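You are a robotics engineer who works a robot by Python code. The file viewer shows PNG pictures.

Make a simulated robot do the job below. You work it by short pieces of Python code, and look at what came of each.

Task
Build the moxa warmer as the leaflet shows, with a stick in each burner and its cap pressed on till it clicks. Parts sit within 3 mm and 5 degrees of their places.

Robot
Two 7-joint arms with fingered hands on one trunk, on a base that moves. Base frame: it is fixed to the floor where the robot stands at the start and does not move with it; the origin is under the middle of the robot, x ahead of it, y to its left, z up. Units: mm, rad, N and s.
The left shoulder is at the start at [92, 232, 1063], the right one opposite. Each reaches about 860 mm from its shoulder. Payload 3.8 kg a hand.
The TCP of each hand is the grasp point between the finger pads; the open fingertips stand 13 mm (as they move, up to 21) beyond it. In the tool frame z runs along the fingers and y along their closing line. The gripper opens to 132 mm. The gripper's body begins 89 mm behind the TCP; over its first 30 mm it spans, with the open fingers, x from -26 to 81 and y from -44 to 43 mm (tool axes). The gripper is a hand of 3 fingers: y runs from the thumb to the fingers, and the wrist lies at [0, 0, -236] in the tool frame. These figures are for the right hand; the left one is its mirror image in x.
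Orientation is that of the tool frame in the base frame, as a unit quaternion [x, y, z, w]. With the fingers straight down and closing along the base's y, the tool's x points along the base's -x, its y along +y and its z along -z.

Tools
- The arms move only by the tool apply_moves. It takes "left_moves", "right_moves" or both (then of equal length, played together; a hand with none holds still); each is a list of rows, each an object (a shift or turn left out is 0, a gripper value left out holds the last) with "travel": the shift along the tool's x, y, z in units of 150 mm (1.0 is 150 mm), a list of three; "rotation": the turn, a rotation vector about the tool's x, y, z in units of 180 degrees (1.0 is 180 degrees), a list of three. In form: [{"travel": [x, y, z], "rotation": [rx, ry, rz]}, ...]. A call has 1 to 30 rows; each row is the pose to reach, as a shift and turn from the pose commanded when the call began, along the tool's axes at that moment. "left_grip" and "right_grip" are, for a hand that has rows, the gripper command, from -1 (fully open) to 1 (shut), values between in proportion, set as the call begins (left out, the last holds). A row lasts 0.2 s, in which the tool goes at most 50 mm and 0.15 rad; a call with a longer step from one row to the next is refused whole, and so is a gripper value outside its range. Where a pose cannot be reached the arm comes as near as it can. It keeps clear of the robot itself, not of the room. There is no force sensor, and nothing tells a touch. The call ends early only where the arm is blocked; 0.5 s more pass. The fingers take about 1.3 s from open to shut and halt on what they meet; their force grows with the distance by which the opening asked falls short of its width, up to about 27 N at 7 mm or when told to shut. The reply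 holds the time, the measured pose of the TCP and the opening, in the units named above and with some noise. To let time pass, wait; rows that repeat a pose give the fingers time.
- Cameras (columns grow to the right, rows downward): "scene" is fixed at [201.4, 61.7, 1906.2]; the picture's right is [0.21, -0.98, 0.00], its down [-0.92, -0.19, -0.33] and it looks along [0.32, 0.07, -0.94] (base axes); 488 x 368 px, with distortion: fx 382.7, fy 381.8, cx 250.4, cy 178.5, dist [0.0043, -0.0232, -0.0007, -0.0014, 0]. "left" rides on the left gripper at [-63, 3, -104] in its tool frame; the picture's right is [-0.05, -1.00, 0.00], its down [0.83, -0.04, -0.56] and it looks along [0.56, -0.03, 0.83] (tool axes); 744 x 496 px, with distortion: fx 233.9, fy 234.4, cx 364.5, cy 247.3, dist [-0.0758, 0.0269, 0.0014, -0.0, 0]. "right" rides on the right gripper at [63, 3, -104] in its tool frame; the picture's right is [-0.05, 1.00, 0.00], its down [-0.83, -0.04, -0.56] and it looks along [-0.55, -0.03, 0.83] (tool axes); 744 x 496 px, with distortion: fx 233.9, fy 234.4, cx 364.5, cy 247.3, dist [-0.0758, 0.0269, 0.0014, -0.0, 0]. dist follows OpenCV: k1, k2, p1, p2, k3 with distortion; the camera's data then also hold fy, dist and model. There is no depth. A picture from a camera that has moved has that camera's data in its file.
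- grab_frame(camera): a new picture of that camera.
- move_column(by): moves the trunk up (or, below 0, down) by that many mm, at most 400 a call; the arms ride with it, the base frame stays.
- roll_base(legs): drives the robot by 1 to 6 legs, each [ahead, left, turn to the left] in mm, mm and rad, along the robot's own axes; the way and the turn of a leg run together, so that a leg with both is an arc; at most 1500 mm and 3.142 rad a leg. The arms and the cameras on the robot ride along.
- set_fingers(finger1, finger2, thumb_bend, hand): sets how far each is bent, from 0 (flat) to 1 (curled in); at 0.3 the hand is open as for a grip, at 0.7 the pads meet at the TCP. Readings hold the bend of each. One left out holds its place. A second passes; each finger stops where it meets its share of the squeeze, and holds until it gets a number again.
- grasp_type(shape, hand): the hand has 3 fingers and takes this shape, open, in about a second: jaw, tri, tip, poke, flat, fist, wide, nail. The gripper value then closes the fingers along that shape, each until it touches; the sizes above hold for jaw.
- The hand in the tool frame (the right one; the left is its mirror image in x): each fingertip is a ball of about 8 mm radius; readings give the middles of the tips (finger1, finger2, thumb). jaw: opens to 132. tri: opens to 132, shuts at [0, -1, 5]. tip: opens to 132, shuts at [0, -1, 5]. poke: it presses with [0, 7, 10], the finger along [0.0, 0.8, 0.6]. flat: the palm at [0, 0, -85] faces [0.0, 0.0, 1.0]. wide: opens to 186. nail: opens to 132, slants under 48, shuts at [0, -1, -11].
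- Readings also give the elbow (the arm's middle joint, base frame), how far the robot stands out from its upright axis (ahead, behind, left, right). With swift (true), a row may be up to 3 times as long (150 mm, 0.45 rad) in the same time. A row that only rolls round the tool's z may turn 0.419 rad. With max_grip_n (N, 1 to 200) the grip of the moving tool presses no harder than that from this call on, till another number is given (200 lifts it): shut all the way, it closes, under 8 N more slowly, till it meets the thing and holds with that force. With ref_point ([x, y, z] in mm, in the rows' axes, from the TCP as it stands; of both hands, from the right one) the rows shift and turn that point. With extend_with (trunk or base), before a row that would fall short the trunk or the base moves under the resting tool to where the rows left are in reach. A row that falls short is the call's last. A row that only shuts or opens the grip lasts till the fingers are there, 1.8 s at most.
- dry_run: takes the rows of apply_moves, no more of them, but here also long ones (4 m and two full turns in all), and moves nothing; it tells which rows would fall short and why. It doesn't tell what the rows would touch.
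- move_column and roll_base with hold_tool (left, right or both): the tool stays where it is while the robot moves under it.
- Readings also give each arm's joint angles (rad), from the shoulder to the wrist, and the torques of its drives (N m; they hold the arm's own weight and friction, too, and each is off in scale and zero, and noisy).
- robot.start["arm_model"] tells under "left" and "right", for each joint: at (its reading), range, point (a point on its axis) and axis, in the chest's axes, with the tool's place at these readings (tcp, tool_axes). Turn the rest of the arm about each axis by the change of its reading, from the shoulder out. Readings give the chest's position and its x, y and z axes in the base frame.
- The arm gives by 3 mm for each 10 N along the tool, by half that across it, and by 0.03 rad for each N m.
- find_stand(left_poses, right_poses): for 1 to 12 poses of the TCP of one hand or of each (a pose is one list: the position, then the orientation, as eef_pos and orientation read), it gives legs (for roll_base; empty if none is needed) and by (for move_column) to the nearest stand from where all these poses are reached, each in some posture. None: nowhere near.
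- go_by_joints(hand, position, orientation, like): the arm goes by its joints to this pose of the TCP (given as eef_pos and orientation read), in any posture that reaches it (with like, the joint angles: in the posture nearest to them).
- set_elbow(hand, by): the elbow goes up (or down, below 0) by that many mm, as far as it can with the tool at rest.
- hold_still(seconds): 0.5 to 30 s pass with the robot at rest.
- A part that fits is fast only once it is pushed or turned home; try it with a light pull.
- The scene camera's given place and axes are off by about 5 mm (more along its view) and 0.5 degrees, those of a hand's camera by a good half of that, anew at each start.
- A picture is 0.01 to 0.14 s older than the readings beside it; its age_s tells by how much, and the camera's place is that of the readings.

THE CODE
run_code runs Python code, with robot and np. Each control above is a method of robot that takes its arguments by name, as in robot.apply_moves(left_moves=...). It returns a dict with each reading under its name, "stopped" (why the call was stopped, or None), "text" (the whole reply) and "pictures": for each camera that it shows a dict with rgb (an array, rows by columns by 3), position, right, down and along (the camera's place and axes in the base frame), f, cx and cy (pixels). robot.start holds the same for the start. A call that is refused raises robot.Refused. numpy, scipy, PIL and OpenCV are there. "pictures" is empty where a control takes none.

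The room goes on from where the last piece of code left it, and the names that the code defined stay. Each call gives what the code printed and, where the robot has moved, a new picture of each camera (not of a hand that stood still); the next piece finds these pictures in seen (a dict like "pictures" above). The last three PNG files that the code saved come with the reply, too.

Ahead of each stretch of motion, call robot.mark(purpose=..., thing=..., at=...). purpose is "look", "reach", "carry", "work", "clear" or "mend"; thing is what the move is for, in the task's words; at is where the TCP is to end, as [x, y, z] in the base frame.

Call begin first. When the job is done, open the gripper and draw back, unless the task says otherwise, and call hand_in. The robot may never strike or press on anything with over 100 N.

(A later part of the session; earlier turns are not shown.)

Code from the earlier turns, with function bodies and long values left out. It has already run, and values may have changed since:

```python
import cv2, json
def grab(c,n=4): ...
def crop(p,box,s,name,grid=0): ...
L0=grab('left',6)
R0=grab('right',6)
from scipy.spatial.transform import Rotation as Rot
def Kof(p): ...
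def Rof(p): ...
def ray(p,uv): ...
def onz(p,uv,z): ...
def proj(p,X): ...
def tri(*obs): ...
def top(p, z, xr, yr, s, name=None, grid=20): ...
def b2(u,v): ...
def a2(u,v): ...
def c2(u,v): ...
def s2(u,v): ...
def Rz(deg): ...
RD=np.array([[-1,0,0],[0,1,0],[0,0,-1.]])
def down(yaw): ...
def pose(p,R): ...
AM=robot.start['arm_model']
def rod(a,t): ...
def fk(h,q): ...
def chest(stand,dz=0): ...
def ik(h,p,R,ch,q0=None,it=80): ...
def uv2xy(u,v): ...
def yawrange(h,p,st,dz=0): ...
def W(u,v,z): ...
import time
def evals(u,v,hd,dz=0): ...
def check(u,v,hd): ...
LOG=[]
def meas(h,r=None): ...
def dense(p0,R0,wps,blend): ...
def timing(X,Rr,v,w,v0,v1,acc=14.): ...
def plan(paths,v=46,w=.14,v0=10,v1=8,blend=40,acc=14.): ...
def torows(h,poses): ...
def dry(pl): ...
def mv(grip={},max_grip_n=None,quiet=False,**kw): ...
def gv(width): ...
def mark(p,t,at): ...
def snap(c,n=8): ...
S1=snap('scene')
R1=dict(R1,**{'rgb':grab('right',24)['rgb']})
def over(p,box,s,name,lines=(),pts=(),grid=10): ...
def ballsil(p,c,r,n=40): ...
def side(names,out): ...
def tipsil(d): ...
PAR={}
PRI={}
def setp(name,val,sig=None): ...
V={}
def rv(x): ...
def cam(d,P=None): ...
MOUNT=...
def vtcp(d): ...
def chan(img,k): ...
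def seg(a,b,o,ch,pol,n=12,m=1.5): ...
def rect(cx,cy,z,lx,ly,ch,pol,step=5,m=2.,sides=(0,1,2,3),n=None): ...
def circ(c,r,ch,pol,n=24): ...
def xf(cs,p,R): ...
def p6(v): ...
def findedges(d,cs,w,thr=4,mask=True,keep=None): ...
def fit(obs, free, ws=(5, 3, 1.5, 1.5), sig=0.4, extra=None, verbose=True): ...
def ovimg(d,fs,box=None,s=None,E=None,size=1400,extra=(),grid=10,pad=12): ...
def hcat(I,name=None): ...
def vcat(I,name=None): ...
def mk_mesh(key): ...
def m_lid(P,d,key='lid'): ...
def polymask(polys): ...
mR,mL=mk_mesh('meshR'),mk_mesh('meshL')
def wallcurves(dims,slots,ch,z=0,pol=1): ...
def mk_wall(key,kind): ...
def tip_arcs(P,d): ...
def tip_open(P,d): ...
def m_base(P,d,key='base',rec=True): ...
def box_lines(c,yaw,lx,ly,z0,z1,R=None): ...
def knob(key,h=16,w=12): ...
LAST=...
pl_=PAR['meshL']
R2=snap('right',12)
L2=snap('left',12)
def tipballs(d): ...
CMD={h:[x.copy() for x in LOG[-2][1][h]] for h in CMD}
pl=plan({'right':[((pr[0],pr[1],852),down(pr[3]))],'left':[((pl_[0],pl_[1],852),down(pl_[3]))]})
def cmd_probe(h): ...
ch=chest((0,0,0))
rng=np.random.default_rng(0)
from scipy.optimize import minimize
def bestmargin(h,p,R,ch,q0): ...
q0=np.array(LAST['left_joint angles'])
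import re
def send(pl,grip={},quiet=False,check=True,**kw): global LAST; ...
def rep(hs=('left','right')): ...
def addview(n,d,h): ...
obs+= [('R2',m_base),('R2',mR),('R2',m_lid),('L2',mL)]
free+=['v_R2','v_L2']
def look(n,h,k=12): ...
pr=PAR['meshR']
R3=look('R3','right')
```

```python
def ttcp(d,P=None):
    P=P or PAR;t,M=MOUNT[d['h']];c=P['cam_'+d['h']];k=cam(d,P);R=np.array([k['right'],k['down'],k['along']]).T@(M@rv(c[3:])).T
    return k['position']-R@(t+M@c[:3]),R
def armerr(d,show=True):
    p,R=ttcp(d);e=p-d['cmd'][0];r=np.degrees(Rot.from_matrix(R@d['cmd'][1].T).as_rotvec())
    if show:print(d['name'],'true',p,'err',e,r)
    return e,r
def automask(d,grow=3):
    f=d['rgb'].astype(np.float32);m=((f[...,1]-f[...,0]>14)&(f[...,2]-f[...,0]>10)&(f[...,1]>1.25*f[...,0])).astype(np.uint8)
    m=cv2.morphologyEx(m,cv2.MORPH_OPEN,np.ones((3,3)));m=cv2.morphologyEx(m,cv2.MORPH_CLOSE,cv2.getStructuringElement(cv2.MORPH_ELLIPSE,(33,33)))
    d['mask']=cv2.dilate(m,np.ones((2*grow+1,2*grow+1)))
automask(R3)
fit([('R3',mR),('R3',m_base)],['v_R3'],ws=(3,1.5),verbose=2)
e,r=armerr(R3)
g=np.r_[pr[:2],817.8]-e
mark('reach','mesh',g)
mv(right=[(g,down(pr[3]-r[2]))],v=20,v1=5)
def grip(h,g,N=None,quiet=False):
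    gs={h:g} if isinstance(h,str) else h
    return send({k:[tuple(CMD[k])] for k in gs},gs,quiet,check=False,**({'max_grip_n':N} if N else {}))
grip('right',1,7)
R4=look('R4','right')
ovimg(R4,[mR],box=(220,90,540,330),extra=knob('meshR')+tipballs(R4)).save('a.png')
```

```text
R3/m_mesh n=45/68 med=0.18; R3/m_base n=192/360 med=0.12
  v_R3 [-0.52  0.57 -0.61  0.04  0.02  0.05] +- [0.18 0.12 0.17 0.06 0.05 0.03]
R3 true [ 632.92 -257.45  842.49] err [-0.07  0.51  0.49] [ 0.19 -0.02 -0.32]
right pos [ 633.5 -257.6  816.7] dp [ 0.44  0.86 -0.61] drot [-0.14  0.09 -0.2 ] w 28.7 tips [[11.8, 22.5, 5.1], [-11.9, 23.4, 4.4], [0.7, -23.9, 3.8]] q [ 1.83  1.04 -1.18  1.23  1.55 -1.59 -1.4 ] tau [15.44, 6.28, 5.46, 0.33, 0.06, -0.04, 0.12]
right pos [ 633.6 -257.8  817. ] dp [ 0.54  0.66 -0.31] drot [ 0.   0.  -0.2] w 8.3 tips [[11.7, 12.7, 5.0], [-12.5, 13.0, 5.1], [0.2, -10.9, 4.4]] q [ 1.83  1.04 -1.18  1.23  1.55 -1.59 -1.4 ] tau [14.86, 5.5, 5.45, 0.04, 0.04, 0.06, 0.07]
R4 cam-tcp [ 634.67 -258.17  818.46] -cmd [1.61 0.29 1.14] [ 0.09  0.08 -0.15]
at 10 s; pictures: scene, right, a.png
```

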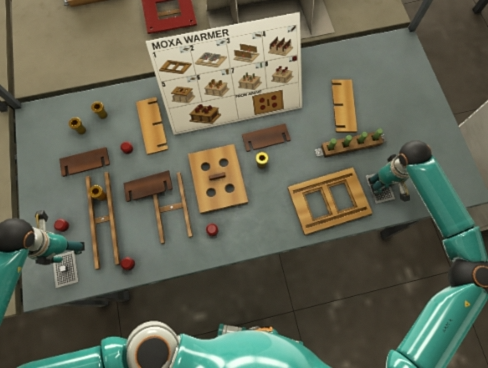

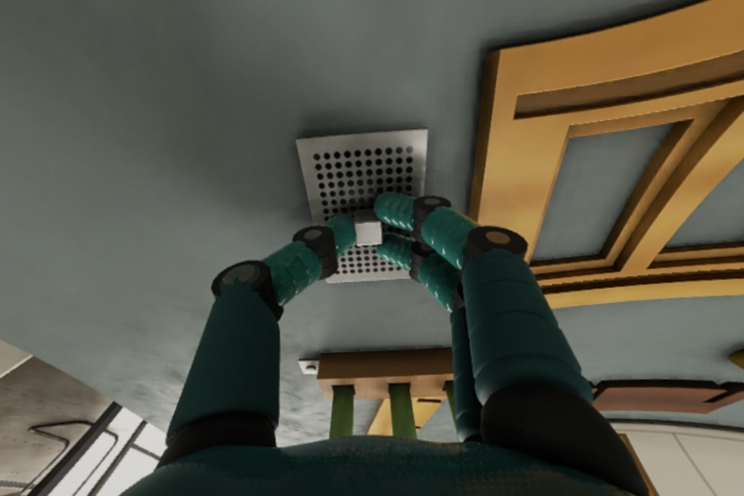

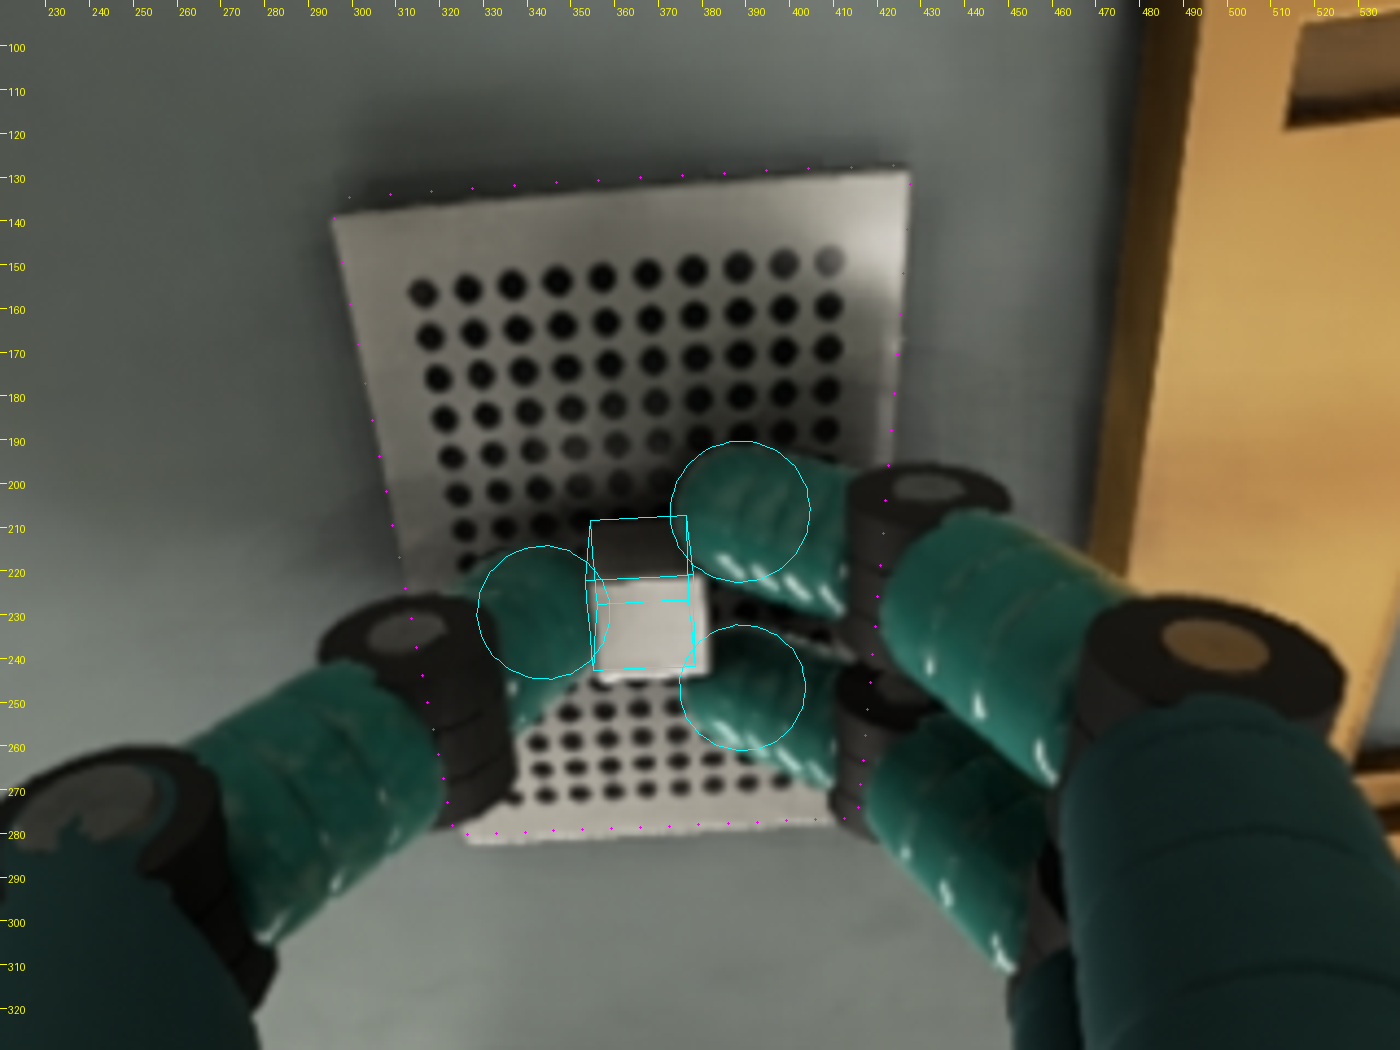

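```python
def inb(x,y,z=0,key='base'):
    p,R=p6(PAR[key]);return p+R@np.array([x,y,z],float)
p0=CMD['right'][0].copy();t=inb(0,-39.1,0);t[2]=838
mark('carry','mesh',t)
mv(right=[(p0+[0,0,36],),(t+[0,0,16],down(PAR['base'][3]+.3)),(t,)],v=35,blend=18)
R5=look('R5','right');automask(R5)
def held(key,view):
    # pose parameter of a held thing, in the tool frame of each view
    def f(P,d):
        p,R=ttcp(d,P);v=P[key];return p+R@v[:3],R@HOLD0[key]@rv(v[3:])
    return f
HOLD0={}
def sethold(key,d,pos,Rw,sig=(5,5,5,5,5,5)):
    p,R=ttcp(d);HOLD0[key]=R.T@Rw;setp(key,np.r_[R.T@(np.array(pos)-p),0,0,0],sig)
def hpose(key,d,P=None):
    P=P or PAR;p,R=ttcp(d,P);v=P[key];return p+R@v[:3],R@HOLD0[key]@rv(v[3:])
sethold('hmesh',R4,PAR['meshR'][:3],Rz(PAR['meshR'][3]))
def h_mesh(P,d): return xf([dict(c,ch='c') for c in rect(0,0,0,*P['meshd'],'R',1,n=(14,20))],*hpose('hmesh',d,P))
fit([('R5',m_base,),('R5',h_mesh)],['v_R5','hmesh'],ws=(4,2.5,1.5),verbose=2)
ovimg(R5,[m_base,h_mesh],box=(200,0,744,340)).save('a.png')
armerr(R5);p,R=hpose('hmesh',R5);pb,Rb=p6(PAR['base']);print('mesh in base',Rb.T@(p-pb),np.degrees(Rot.from_matrix(Rb.T@R).as_rotvec()))
```

```text
right pos [ 577.5 -143.6  839.3] dp [-0.31  1.14  1.3 ] drot [ 0.25 -0.05 -0.15] w 7.8 tips [[11.7, 12.7, 5.0], [-12.5, 13.0, 5.1], [0.2, -10.9, 4.4]] q [ 1.9   0.96 -1.18  1.51  1.57 -1.63 -1.1 ] tau [14.87, 5.43, 5.99, 0.15, 0.01, 0.12, 0.12]
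R5 cam-tcp [ 576.8  -143.36  838.97] -cmd [-1.01  1.38  0.97] [ 0.24 -0.16 -0.2 ]
R5/m_base n=230/360 med=0.13; R5/h_mesh n=46/68 med=0.12
  v_R5 [ 0.48  0.13 -0.27  0.01 -0.   -0.01] +- [0.15 0.19 0.1  0.05 0.05 0.04]
  hmesh [ 0.77  1.85 13.69 -0.18 -0.72  1.76] +- [0.12 0.17 0.31 0.87 0.34 0.27]
R5 true [ 577.26 -143.25  838.69] err [-0.55  1.49  0.69] [ 0.23 -0.15 -0.19]
mesh in base [ -0.47 -35.64  12.51] [-0.16 -0.99  1.69]
at 11 s; pictures: scene, right, a.png
```

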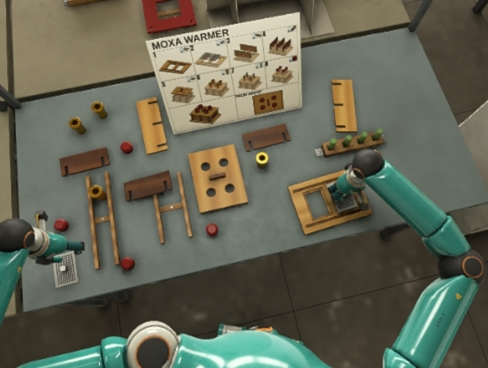

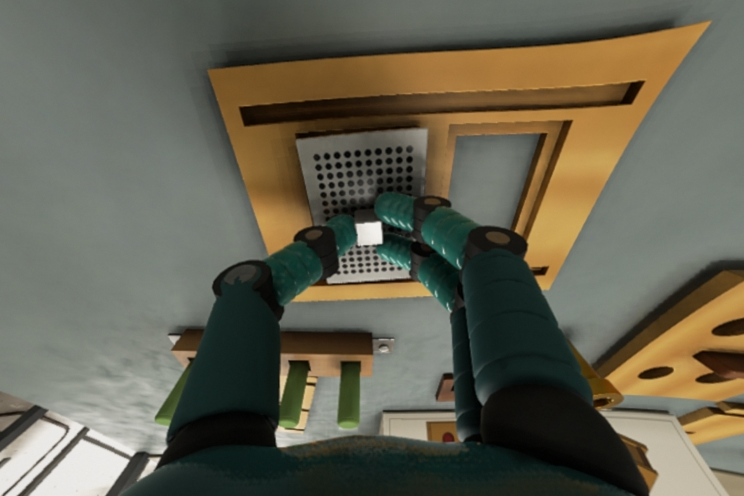

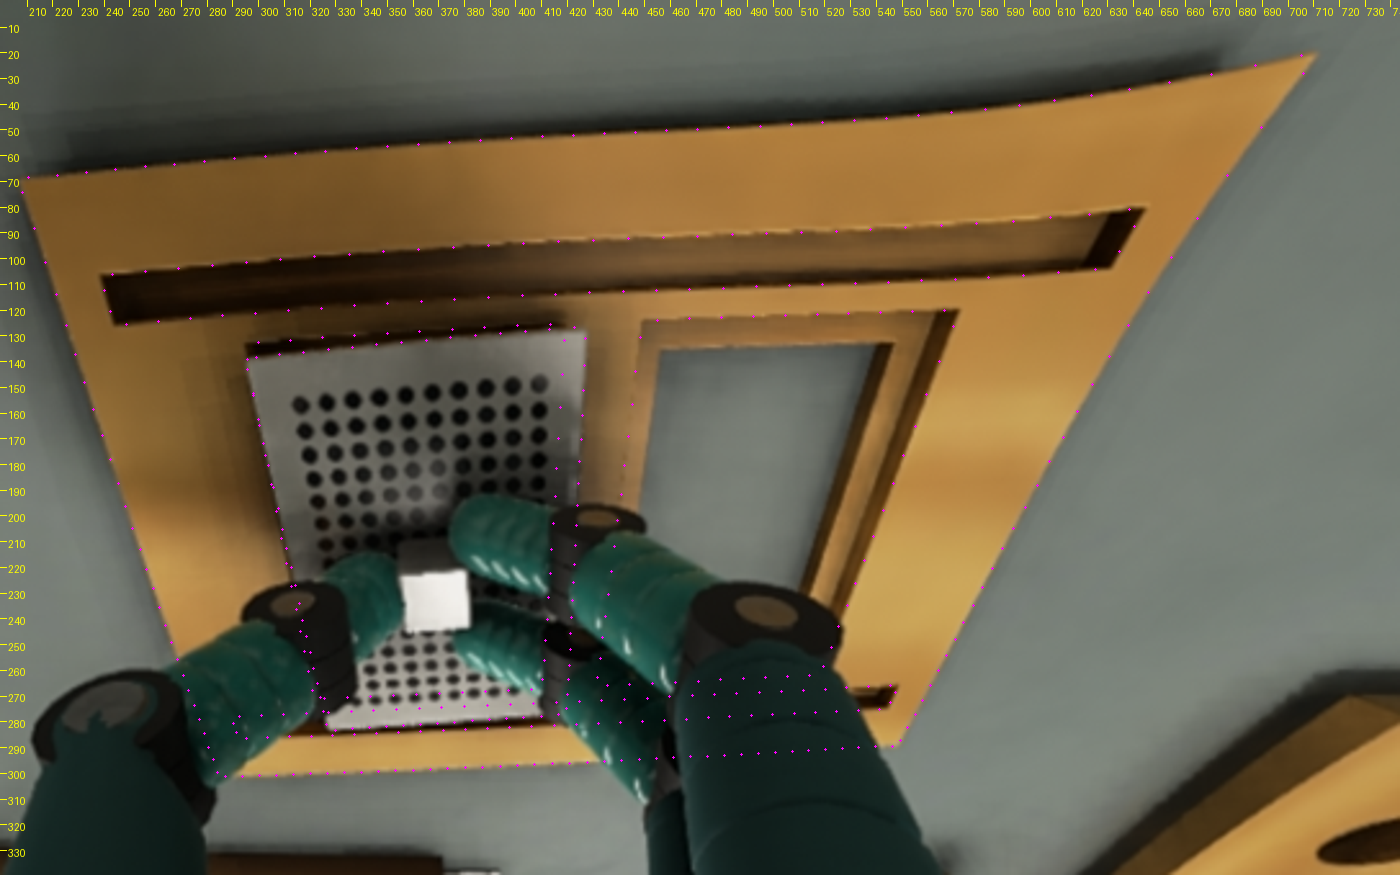

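```python
def correct(h,cur,des,tilt=1.0):
    # new commanded pose that brings the held thing from pose cur to pose des
    r=Rot.from_matrix(des[1]@cur[1].T).as_rotvec();r[:2]*=tilt;D=Rot.from_rotvec(r).as_matrix()
    return des[0]+D@(CMD[h][0]-cur[0]),D@CMD[h][1]
def relb(pose_,key='base'):
    pb,Rb=p6(PAR[key]);return Rb.T@(pose_[0]-pb),Rb.T@pose_[1]
def pr_rel(tag,pose_,Rref=np.eye(3),key='base'):
    a,b=relb(pose_,key);print(tag,a,np.degrees(Rot.from_matrix(b@Rref.T).as_rotvec()))
Rb=Rz(PAR['base'][3])
t=correct('right',hpose('hmesh',R5),(inb(0,-39.1,4.5),Rb),.5)
mv(right=[(t[0]+[0,0,4],t[1]),t],v=10,v1=3,blend=3)
R6=look('R6','right');automask(R6)
fit([('R5',m_base,),('R5',h_mesh),('R6',m_base,),('R6',h_mesh)],['v_R5','v_R6','hmesh'],ws=(3,1.5),verbose=2)
armerr(R6);pr_rel('mesh',hpose('hmesh',R6))
ex=box_lines(inb(0,39.1),PAR['base'][3],90.9,63.2,-5,0)+box_lines(inb(-55,0),PAR['base'][3],8.7,191.2,-6,0)
ovimg(R6,[m_base,h_mesh],box=(220,60,700,320),extra=ex).save('a.png')
```

```text
right pos [ 580.1 -147.3  831.2] dp [0.18 0.25 1.22] drot [ 0.22 -0.23 -0.11] w 7.8 tips [[11.7, 12.7, 5.0], [-12.5, 13.0, 5.1], [0.2, -10.9, 4.4]] q [ 1.88  0.95 -1.19  1.49  1.57 -1.62 -1.1 ] tau [14.89, 5.5, 5.87, 0.24, -0.04, 0.11, 0.12]
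R6 cam-tcp [ 580.46 -145.57  831.33] -cmd [0.54 1.98 1.36] [ 0.35 -0.22 -0.03]
R5/m_base n=230/360 med=0.13; R5/h_mesh n=47/68 med=0.16; R6/m_base n=252/360 med=0.13; R6/h_mesh n=48/68 med=0.15
  v_R5 [ 0.48  0.13 -0.27  0.01 -0.   -0.01] +- [0.15 0.19 0.1  0.05 0.05 0.04]
  v_R6 [-0.31 -0.58 -0.73  0.09 -0.01 -0.01] +- [0.13 0.17 0.1  0.05 0.04 0.04]
  hmesh [ 0.74  1.89 13.66 -0.04 -0.84  1.85] +- [0.08 0.12 0.21 0.71 0.25 0.19]
R6 true [ 580.01 -146.23  830.51] err [0.09 1.32 0.53] [ 0.31 -0.14 -0.02]
mesh [  0.46 -39.5    4.37] [ 0.12 -0.65  0.26]
at 12 s; pictures: scene, right, a.png
```

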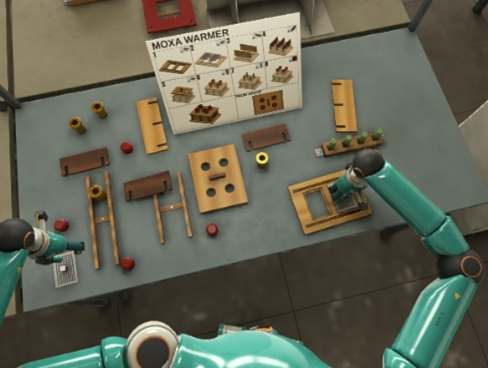

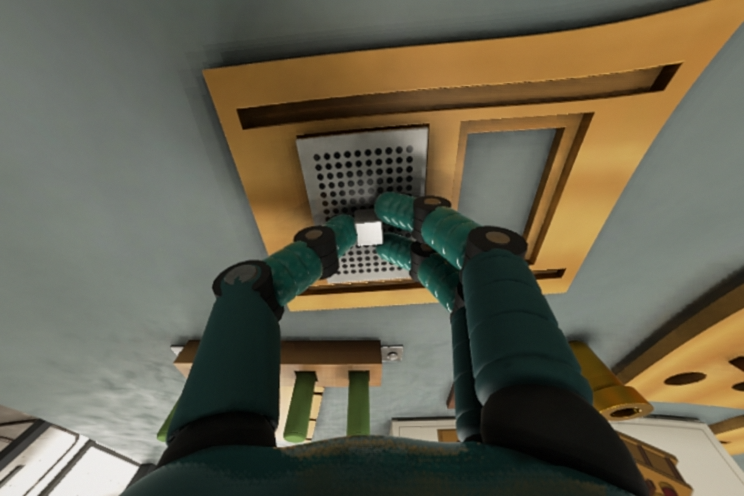

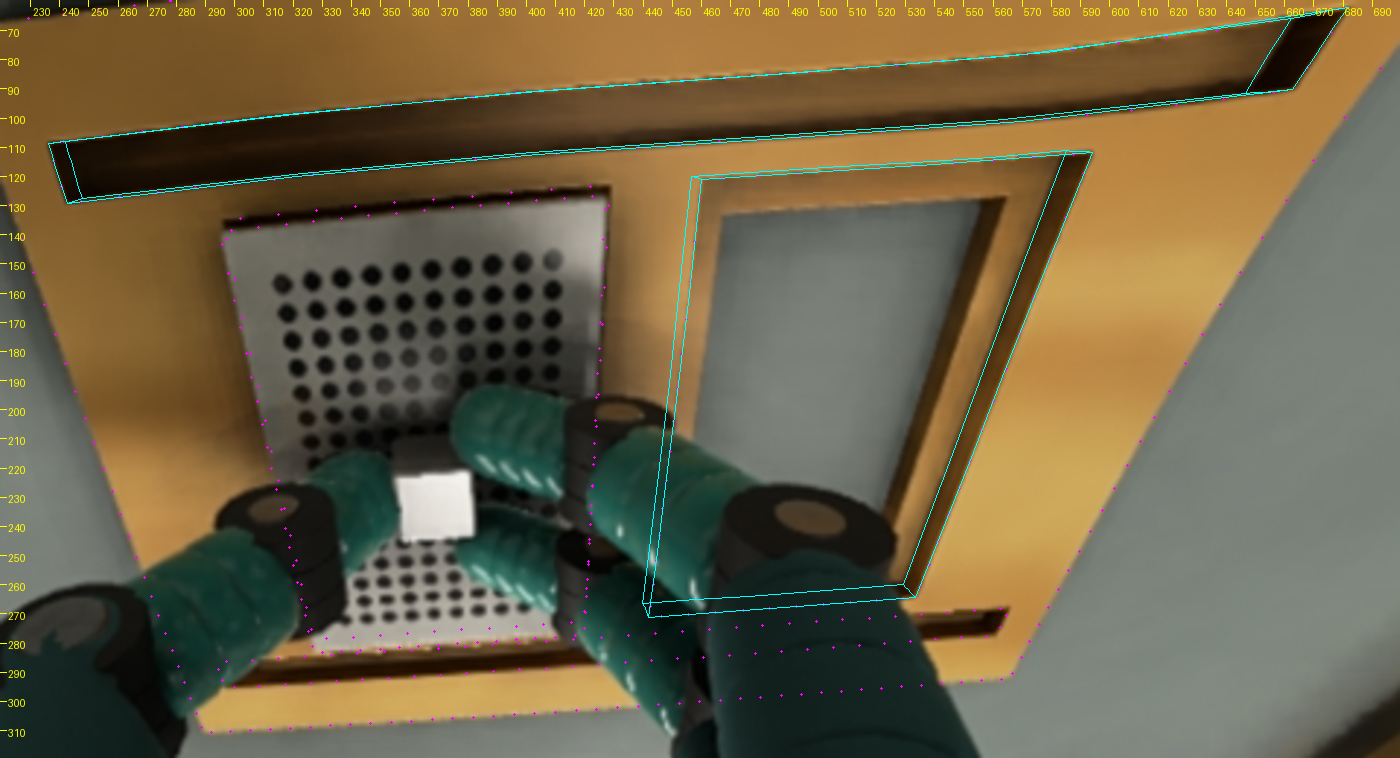

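```python
t=correct('right',hpose('hmesh',R6),(inb(0,-39.1,-2.0),Rb),0)
mv(right=[(t[0]+[0,0,5.5],t[1]),t],v=4,v0=3,v1=2,blend=1)
R7=look('R7','right');automask(R7)
fit([('R7',m_base,),('R7',h_mesh)],['v_R7','hmesh'],ws=(3,1.5),verbose=2)
armerr(R7);pr_rel('mesh',hpose('hmesh',R7))
ovimg(R7,[m_base,h_mesh],box=(220,90,560,320)).save('a.png')
```

```text
right pos [ 580.  -148.   824.8] dp [ 0.68 -0.56  1.19] drot [ 0.22 -0.23  0.15] w 7.8 tips [[11.7, 12.7, 5.0], [-12.5, 13.0, 5.1], [0.2, -10.9, 4.4]] q [ 1.87  0.95 -1.19  1.5   1.56 -1.61 -1.09] tau [14.83, 4.8, 5.92, 0.23, 0.02, 0.09, 0.08]
R7 cam-tcp [ 580.17 -147.53  823.99] -cmd [ 0.85 -0.09  0.39] [ 0.36 -0.18  0.26]
R7/m_base n=267/360 med=0.13; R7/h_mesh n=45/68 med=0.08
  v_R7 [-0.86  1.    0.52  0.04  0.03  0.07] +- [0.12 0.15 0.09 0.05 0.04 0.03]
  hmesh [ 1.18  1.25 12.18 -0.76  0.64  1.49] +- [0.11 0.15 0.28 0.84 0.3  0.27]
R7 true [ 579.21 -146.51  824.47] err [-0.11  0.93  0.86] [ 0.39 -0.11  0.22]
mesh [ -0.83 -39.98  -0.19] [-0.49  0.82 -0.11]
at 13 s; pictures: scene, right, a.png
```

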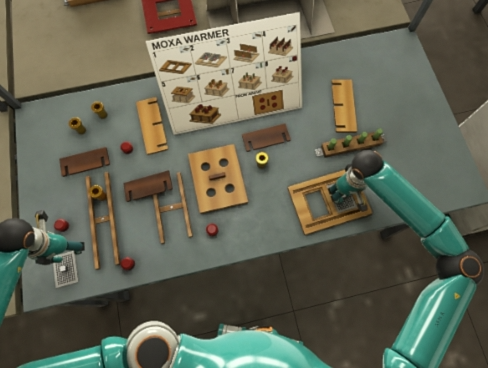

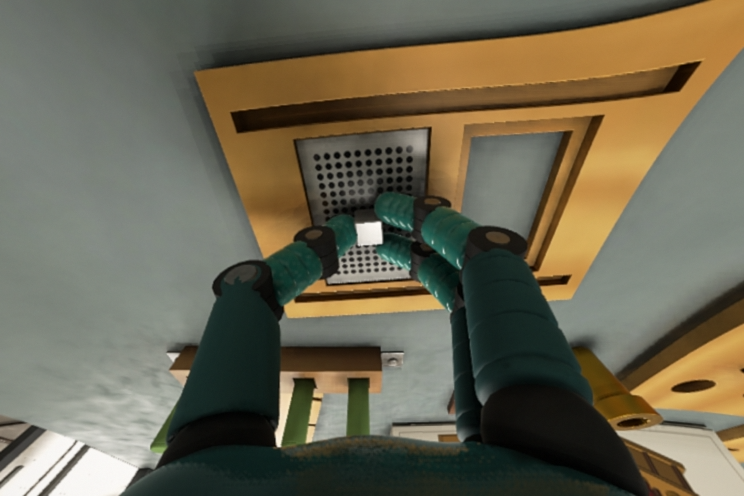

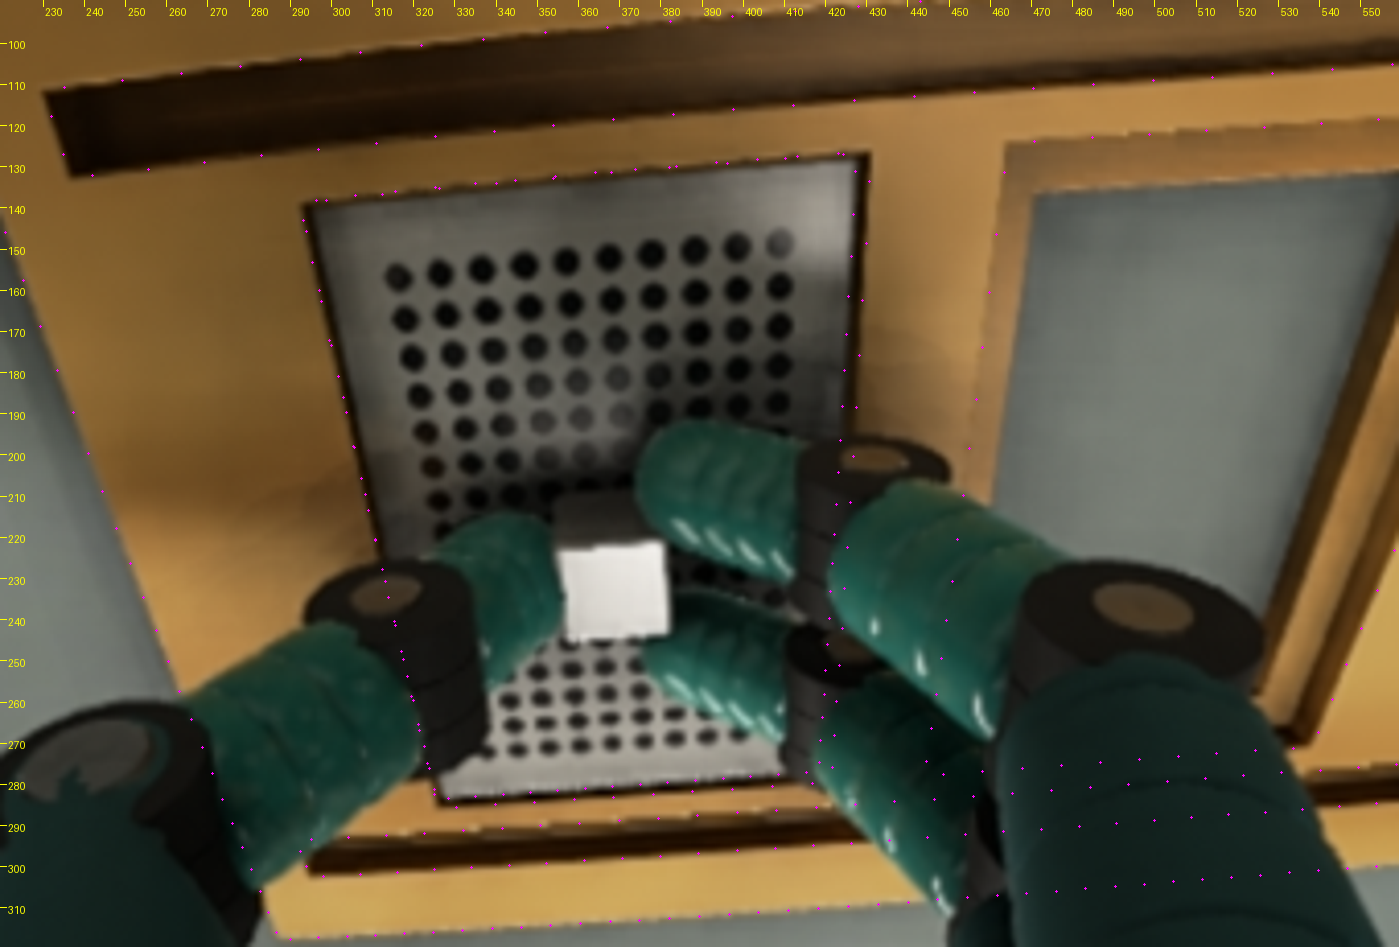

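```python
p0,Rc0=CMD['right']
mark('clear','mesh',(600,-290,960))
grip('right',gv(26))
mv(right=[(p0+[0,0,50],),((600,-290,960),down(15))],blend=30)
def sync(h,apply=True):
    tips=np.array(LAST[h+'_fingertips']);A=[];B=[];rng=np.random.default_rng(1)
    for k in range(10):
        tr=rng.uniform(-1,1,3)*2;ro=[0,0,float(k%2)]
        r=robot.dry_run(**{h+'_moves':[{'travel':[float(x) for x in tr],'rotation':ro}]});key=[k for k in r if 'fingertips' in k][0]
        A+=list(tr*150+tips@Rz(180*ro[2]).T);B+=list(r[key])
    A=np.array(A);B=np.array(B,float);R=Rot.align_vectors(B-B.mean(0),A-A.mean(0))[0].as_matrix();p=B.mean(0)-R@A.mean(0)
    print('sync',h,p,'vs CMD',p-CMD[h][0],np.degrees(Rot.from_matrix(R@CMD[h][1].T).as_rotvec()),'vs meas',p-meas(h)[0],'res',np.abs(B-A@R.T-p).max())
    if apply:CMD[h]=[p,R]
t0=time.time();sync('right',False);print(time.time()-t0)
mark('reach','mesh',CMD['left'][0])
LAST=robot.roll_base(legs=[[0,0,float(np.radians(12))]],hold_tool='left');print(LAST['text'])
sync('left');sync('right')
```

```text
right pos [ 580.  -148.1  824.9] dp [ 0.68 -0.66  1.29] drot [ 0.22 -0.23  0.15] w 24.4 tips [[11.3, 21.3, 4.9], [-13.0, 21.4, 5.4], [-0.4, -22.2, 3.6]] q [ 1.87  0.95 -1.19  1.5   1.56 -1.61 -1.09] tau [15.2, 5.09, 5.84, 0.02, 0.05, 0.02, 0.09]
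right pos [ 600.2 -290.6  959.8] dp [ 0.2 -0.6 -0.2] drot [ 0.   -0.    0.06] w 25.0 tips [[11.3, 21.3, 4.9], [-13.0, 21.4, 5.4], [-0.4, -22.2, 3.6]] q [ 2.01  1.19 -1.09  1.3   1.65 -1.85 -1.24] tau [14.36, 4.62, 5.04, -0.27, -0.05, -0.06, 0.11]
sync right [ 600.23 -289.81  960.67] vs CMD [0.23 0.19 0.67] [-0.01 -0.12  0.05] vs meas [0.03 0.79 0.87] res 1.4712857462902775
1.8819196224212646
time: 18.2
left_eef_pos: [249.5, 542.2, 910.5]
left_orientation: [-0.202, 0.979, 0.001, 0.001]
left_grip_width: 29.5
left_shape: tip
left_bend: [0.61, 0.61, 0.61]
left_fingertips: [[-11.8, 22.8, 5.5], [12.4, 23.0, 5.1], [-0.5, -23.9, 3.6]]
left_joint angles: [2.04, 2.197, -1.473, 2.063, -1.279, 1.553, -1.056]
left_joint torques: [3.45, 0.84, 6.79, -1.76, 0.09, -0.02, 0.09]
left_elbow: [-50.4, 545.6, 1143.2]
right_eef_pos: [647.1, -159.4, 960.6]
right_orientation: [-0.234, 0.972, -0.002, 0.002]
right_grip_width: 25.0
right_shape: tip
right_bend: [0.62, 0.62, 0.63]
right_fingertips: [[11.3, 21.3, 4.9], [-13.0, 21.4, 5.4], [-0.4, -22.2, 3.6]]
right_joint angles: [2.033, 1.197, -1.112, 1.306, 1.663, -1.847, -1.234]
right_joint torques: [13.44, 4.23, 5.39, -0.25, 0.06, 0.08, 0.08]
right_elbow: [428.9, -345.6, 1114.1]
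trunk travel left (down, up): [-349.0, 132.0]
robot x, y, heading: [2.8, 0.1, 0.206]
stands out: [651.0, 280.0, 614.0, 495.0]
chest position: [46.0, 9.5, 1048.2]
chest axes: [[0.8546, 0.1807, -0.4869], [-0.2068, 0.9784, 0.0], [0.4763, 0.1007, 0.8735]]
sync left [249.86 542.14 910.17] vs CMD [ 0.8  -1.07 -0.68] [-0.08 -0.14  0.19] vs meas [ 0.36 -0.06 -0.33] res 0.8577520008186355
sync right [ 647.69 -159.58  960.93] vs CMD [ 47.69 130.42   0.93] [-0.18 -0.21 12.03] vs meas [ 0.59 -0.18  0.33] res 1.3540739857475046
at 18 s; pictures: scene, right
```

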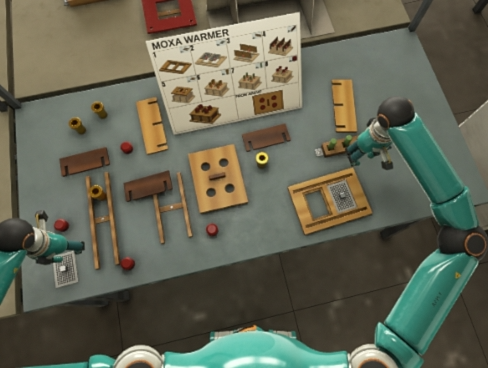

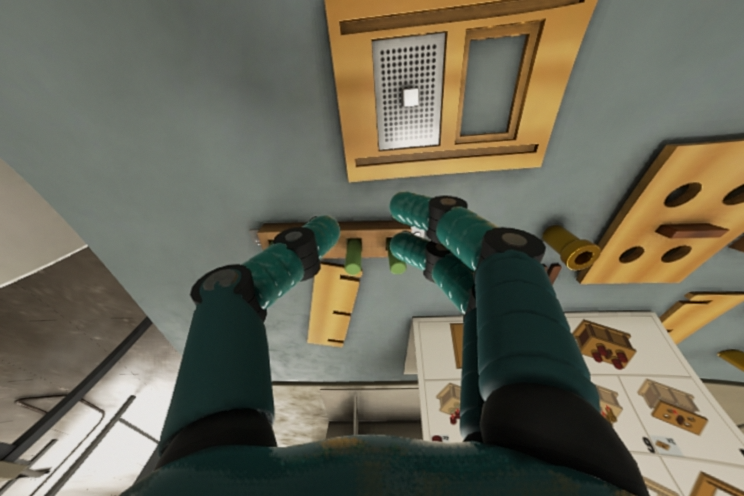

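```python
R8=look('R8','right');automask(R8)
fit([('R8',m_base),('R8',m_lid)],['v_R8'],ws=(3,1.5),verbose=2);armerr(R8)
q=PAR['meshL']
mark('reach','mesh',(q[0],q[1],842))
mv(left=[((q[0],q[1],842),down(q[3]))])
L3=look('L3','left');automask(L3)
fit([('L3',mL),('L2',mL),('L1',mL)],['v_L3','v_L2','v_L1','meshL'],ws=(3,1.5),verbose=2);e,r=armerr(L3)
ovimg(L3,[mL],box=(220,90,540,330),extra=knob('meshL')+tipballs(L3)).save('a.png')
crop(R8,(400,290,744,496),4.3,'b.png')
```

```text
R8 cam-tcp [ 646.92 -159.55  961.61] -cmd [-0.77  0.03  0.68] [ 0.15  0.02 -0.01]
R8/m_base n=298/360 med=0.15; R8/m_lid n=146/192 med=0.12
  v_R8 [ 0.49  1.11 -0.35  0.03 -0.06 -0.  ] +- [0.26 0.14 0.18 0.05 0.03 0.03]
R8 true [ 647.43 -158.57  961.23] err [-0.26  1.01  0.3 ] [ 0.09  0.03 -0.05]
left pos [208.2 586.1 841.5] dp [-0.84 -0.03 -0.5 ] drot [-0.14  0.08  0.13] w 29.5 tips [[-11.8, 22.8, 5.5], [12.4, 23.0, 5.1], [-0.5, -23.9, 3.6]] q [ 1.92  2.29 -1.65  2.03 -1.34  1.31 -1.18] tau [1.75, 2.53, 6.49, -0.78, -0.05, -0.1, 0.07]
L3 cam-tcp [208.46 586.73 841.7 ] -cmd [-0.58  0.6  -0.3 ] [-0.04  0.08  0.18]
L3/m_mesh n=46/68 med=0.11; L2/m_mesh n=45/68 med=0.14; L1/m_mesh n=68/68 med=0.07
  v_L3 [-0.2   0.35  0.06  0.   -0.03 -0.  ] +- [0.37 0.37 0.44 0.07 0.08 0.08]
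  v_L2 [-0.17 -0.1   0.08 -0.02  0.   -0.01] +- [0.38 0.38 0.46 0.07 0.07 0.08]
  v_L1 [ 0.37 -0.24 -0.15  0.04  0.05  0.03] +- [0.41 0.4  0.46 0.07 0.07 0.08]
  meshL [209.19 585.81 803.37  27.15] +- [0.37 0.36 0.5  0.18]
L3 true [208.23 587.13 841.76] err [-0.81  1.   -0.24] [-0.02  0.09  0.17]
at 19 s; pictures: scene, left, a.png, b.png
```

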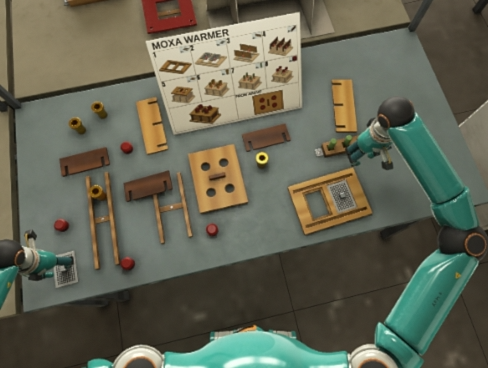

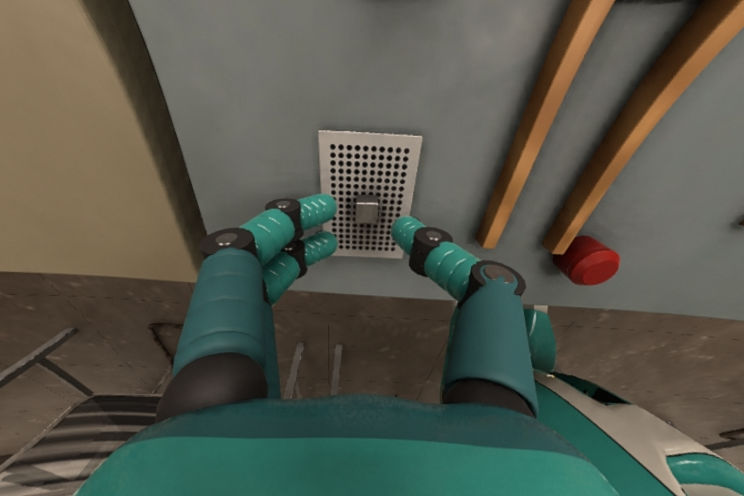

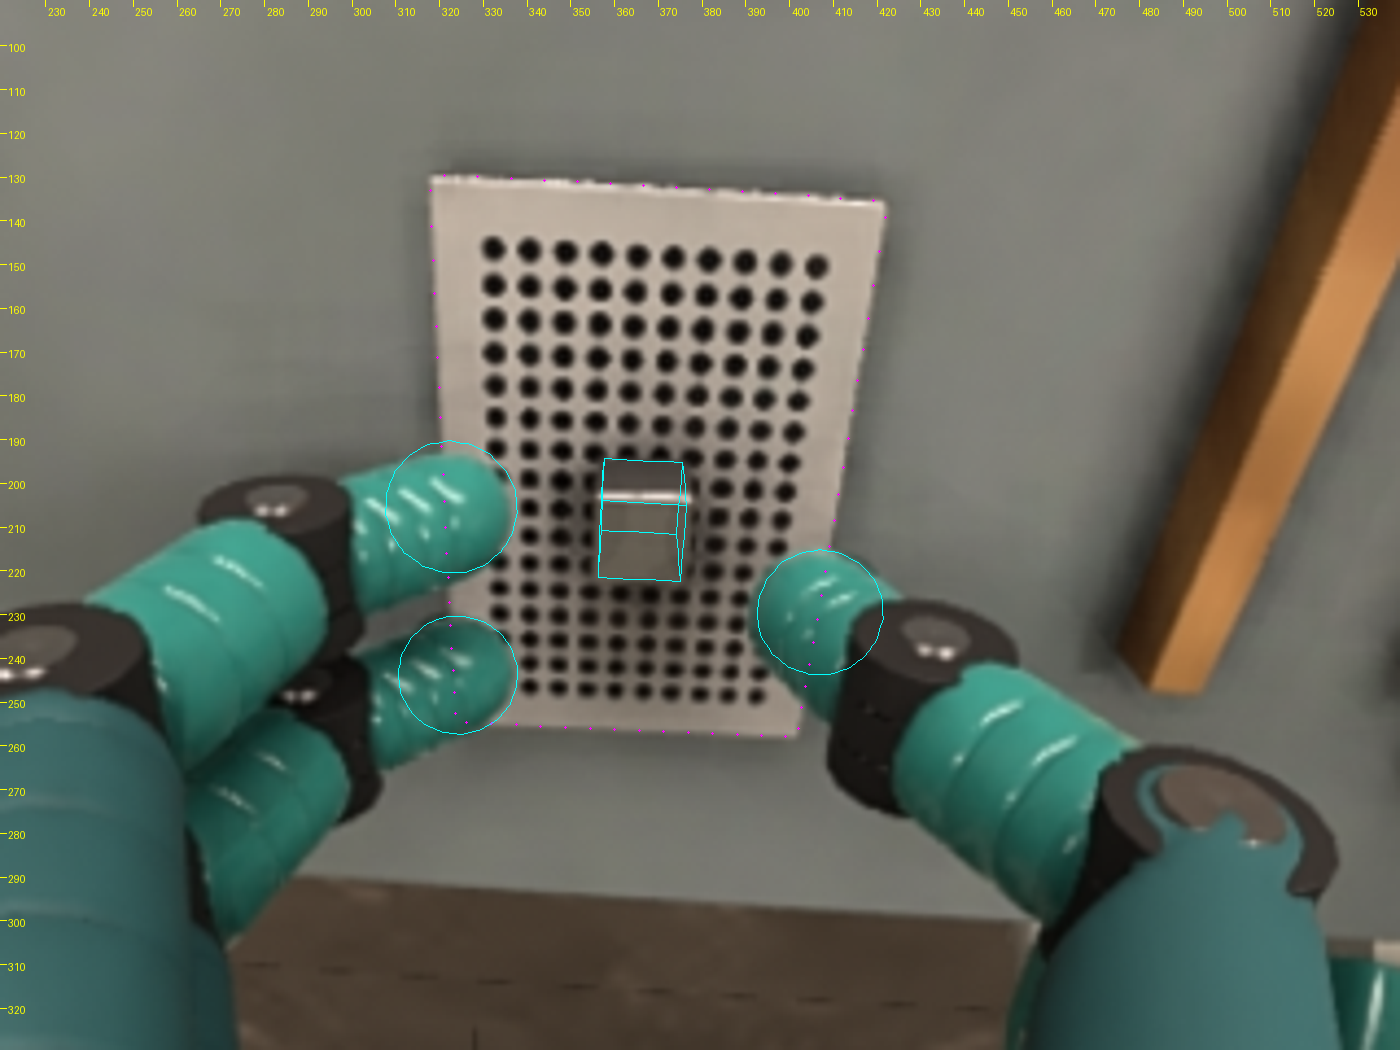

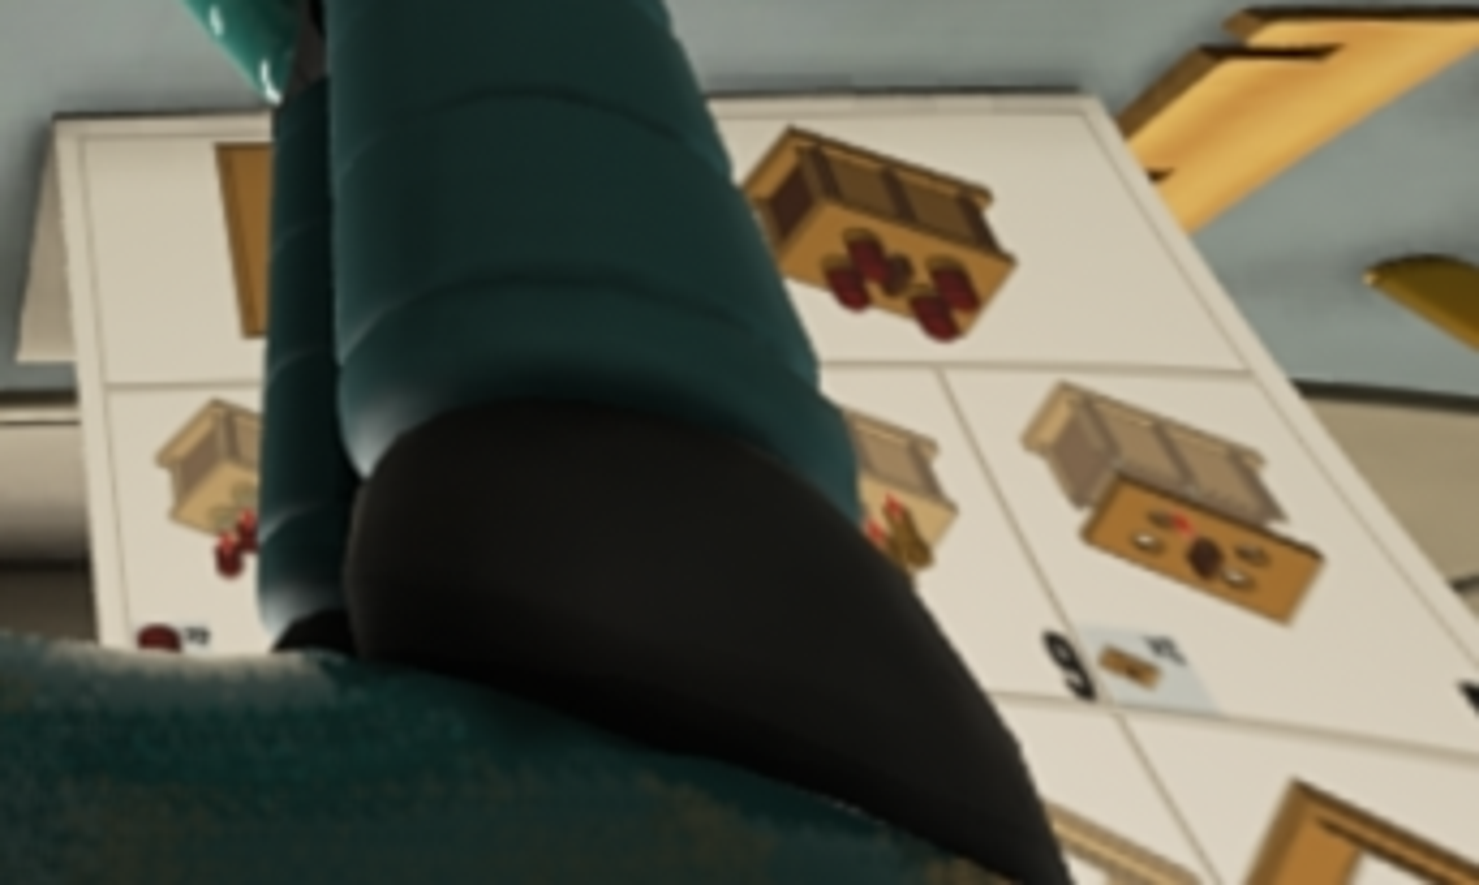

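```python
q=PAR['meshL'];g=np.r_[q[:2],817.5]-e
mv(left=[(g,down(q[3]-r[2]))],v=20,v1=5)
grip('left',1,7)
mark('carry','mesh',(330,400,930))
mv(left=[(g+[0,0,75],),((330,400,930),down(32))],blend=45)
L4=look('L4','left');automask(L4)
sethold('hmesh',L4,ttcp(L4)[0]+ttcp(L4)[1]@[0,1.5,13.7],ttcp(L4)[1]@RD.T)
fit([('L4',h_mesh)],['hmesh'],ws=(4,2.5,1.5))
ovimg(L4,[h_mesh],box=(220,90,540,330),extra=tipballs(L4)).save('a.png')
def rollto(x,y,hd,**kw):
    global LAST
    X,Y,H=LAST['robot x, y, heading'];d=np.array([x-X,y-Y]);a=np.radians(hd)-H
    c=Rz(-np.degrees(H+a/2))[:2,:2]@d*((a/2)/np.sin(a/2) if abs(a)>1e-4 else 1)
    LAST=robot.roll_base(legs=[[float(c[0]),float(c[1]),float(a)]],**kw);print(LAST['stopped'],LAST['robot x, y, heading'],LAST['stands out'])
    if LAST['stopped']:print(LAST['text'])
    sync('left');sync('right')
print(uv2xy(150,-50))
for nm,uvs in dict(stick=[(c2(233,725),R0),((285,380),R2)]).items(): pass
print('stick top',tri((cam(R2),(310.5,382)),(cam(R1),(281,362.5)),(cam(R0),(337.5,371.5))))
print('burner top',tri((cam(R2),(659,352)),(cam(L0),(518.5,63.5)),(cam(S1),(261.5,157.5))))
```

```text
left pos [210.8 584.2 817.7] dp [ 0.8  -0.62 -0.04] drot [0.  0.  0.2] w 29.6 tips [[-11.8, 22.8, 5.5], [12.4, 23.0, 5.1], [-0.5, -23.9, 3.6]] q [ 1.92  2.27 -1.72  2.04 -1.38  1.25 -1.16] tau [1.28, 2.6, 5.74, -0.08, 0.03, -0.05, 0.1]
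left pos [210.5 583.9 817.6] dp [ 0.5  -0.92 -0.14] drot [-0.11 -0.03  0.2 ] w 9.0 tips [[-11.5, 13.2, 4.7], [12.1, 11.1, 4.0], [0.0, -13.3, 3.9]] q [ 1.92  2.27 -1.72  2.05 -1.38  1.25 -1.16] tau [1.83, 2.15, 5.97, -0.76, 0.01, -0.07, 0.03]
left pos [330.7 400.3 929.1] dp [ 0.7  0.3 -0.9] drot [-0.16 -0.28 -0.09] w 8.1 tips [[-11.5, 13.2, 4.7], [11.7, 10.6, 4.0], [-0.1, -12.4, 4.1]] q [ 2.04  1.8  -1.25  2.17 -1.23  1.61 -0.36] tau [8.28, 3.02, 5.77, -1.5, 0.12, -0.11, 0.04]
L4 cam-tcp [330.03 400.6  928.9 ] -cmd [ 0.03  0.6  -1.1 ] [-0.02 -0.02  0.02]
L4/h_mesh n=38/68 med=0.09
  hmesh [-0.83  1.4  14.35 -1.13  0.08 -7.02] +- [0.13 0.22 0.36 2.03 0.49 0.37]
[157.08  18.08]
stick top (array([ 783.6, -218.3,  870.3]), [0.2, 0.5, 0.6])
burner top (array([631.4, 109.4, 856.2]), [0.3, 0.5, 0.7])
at 24 s; pictures: scene, left, a.png
```

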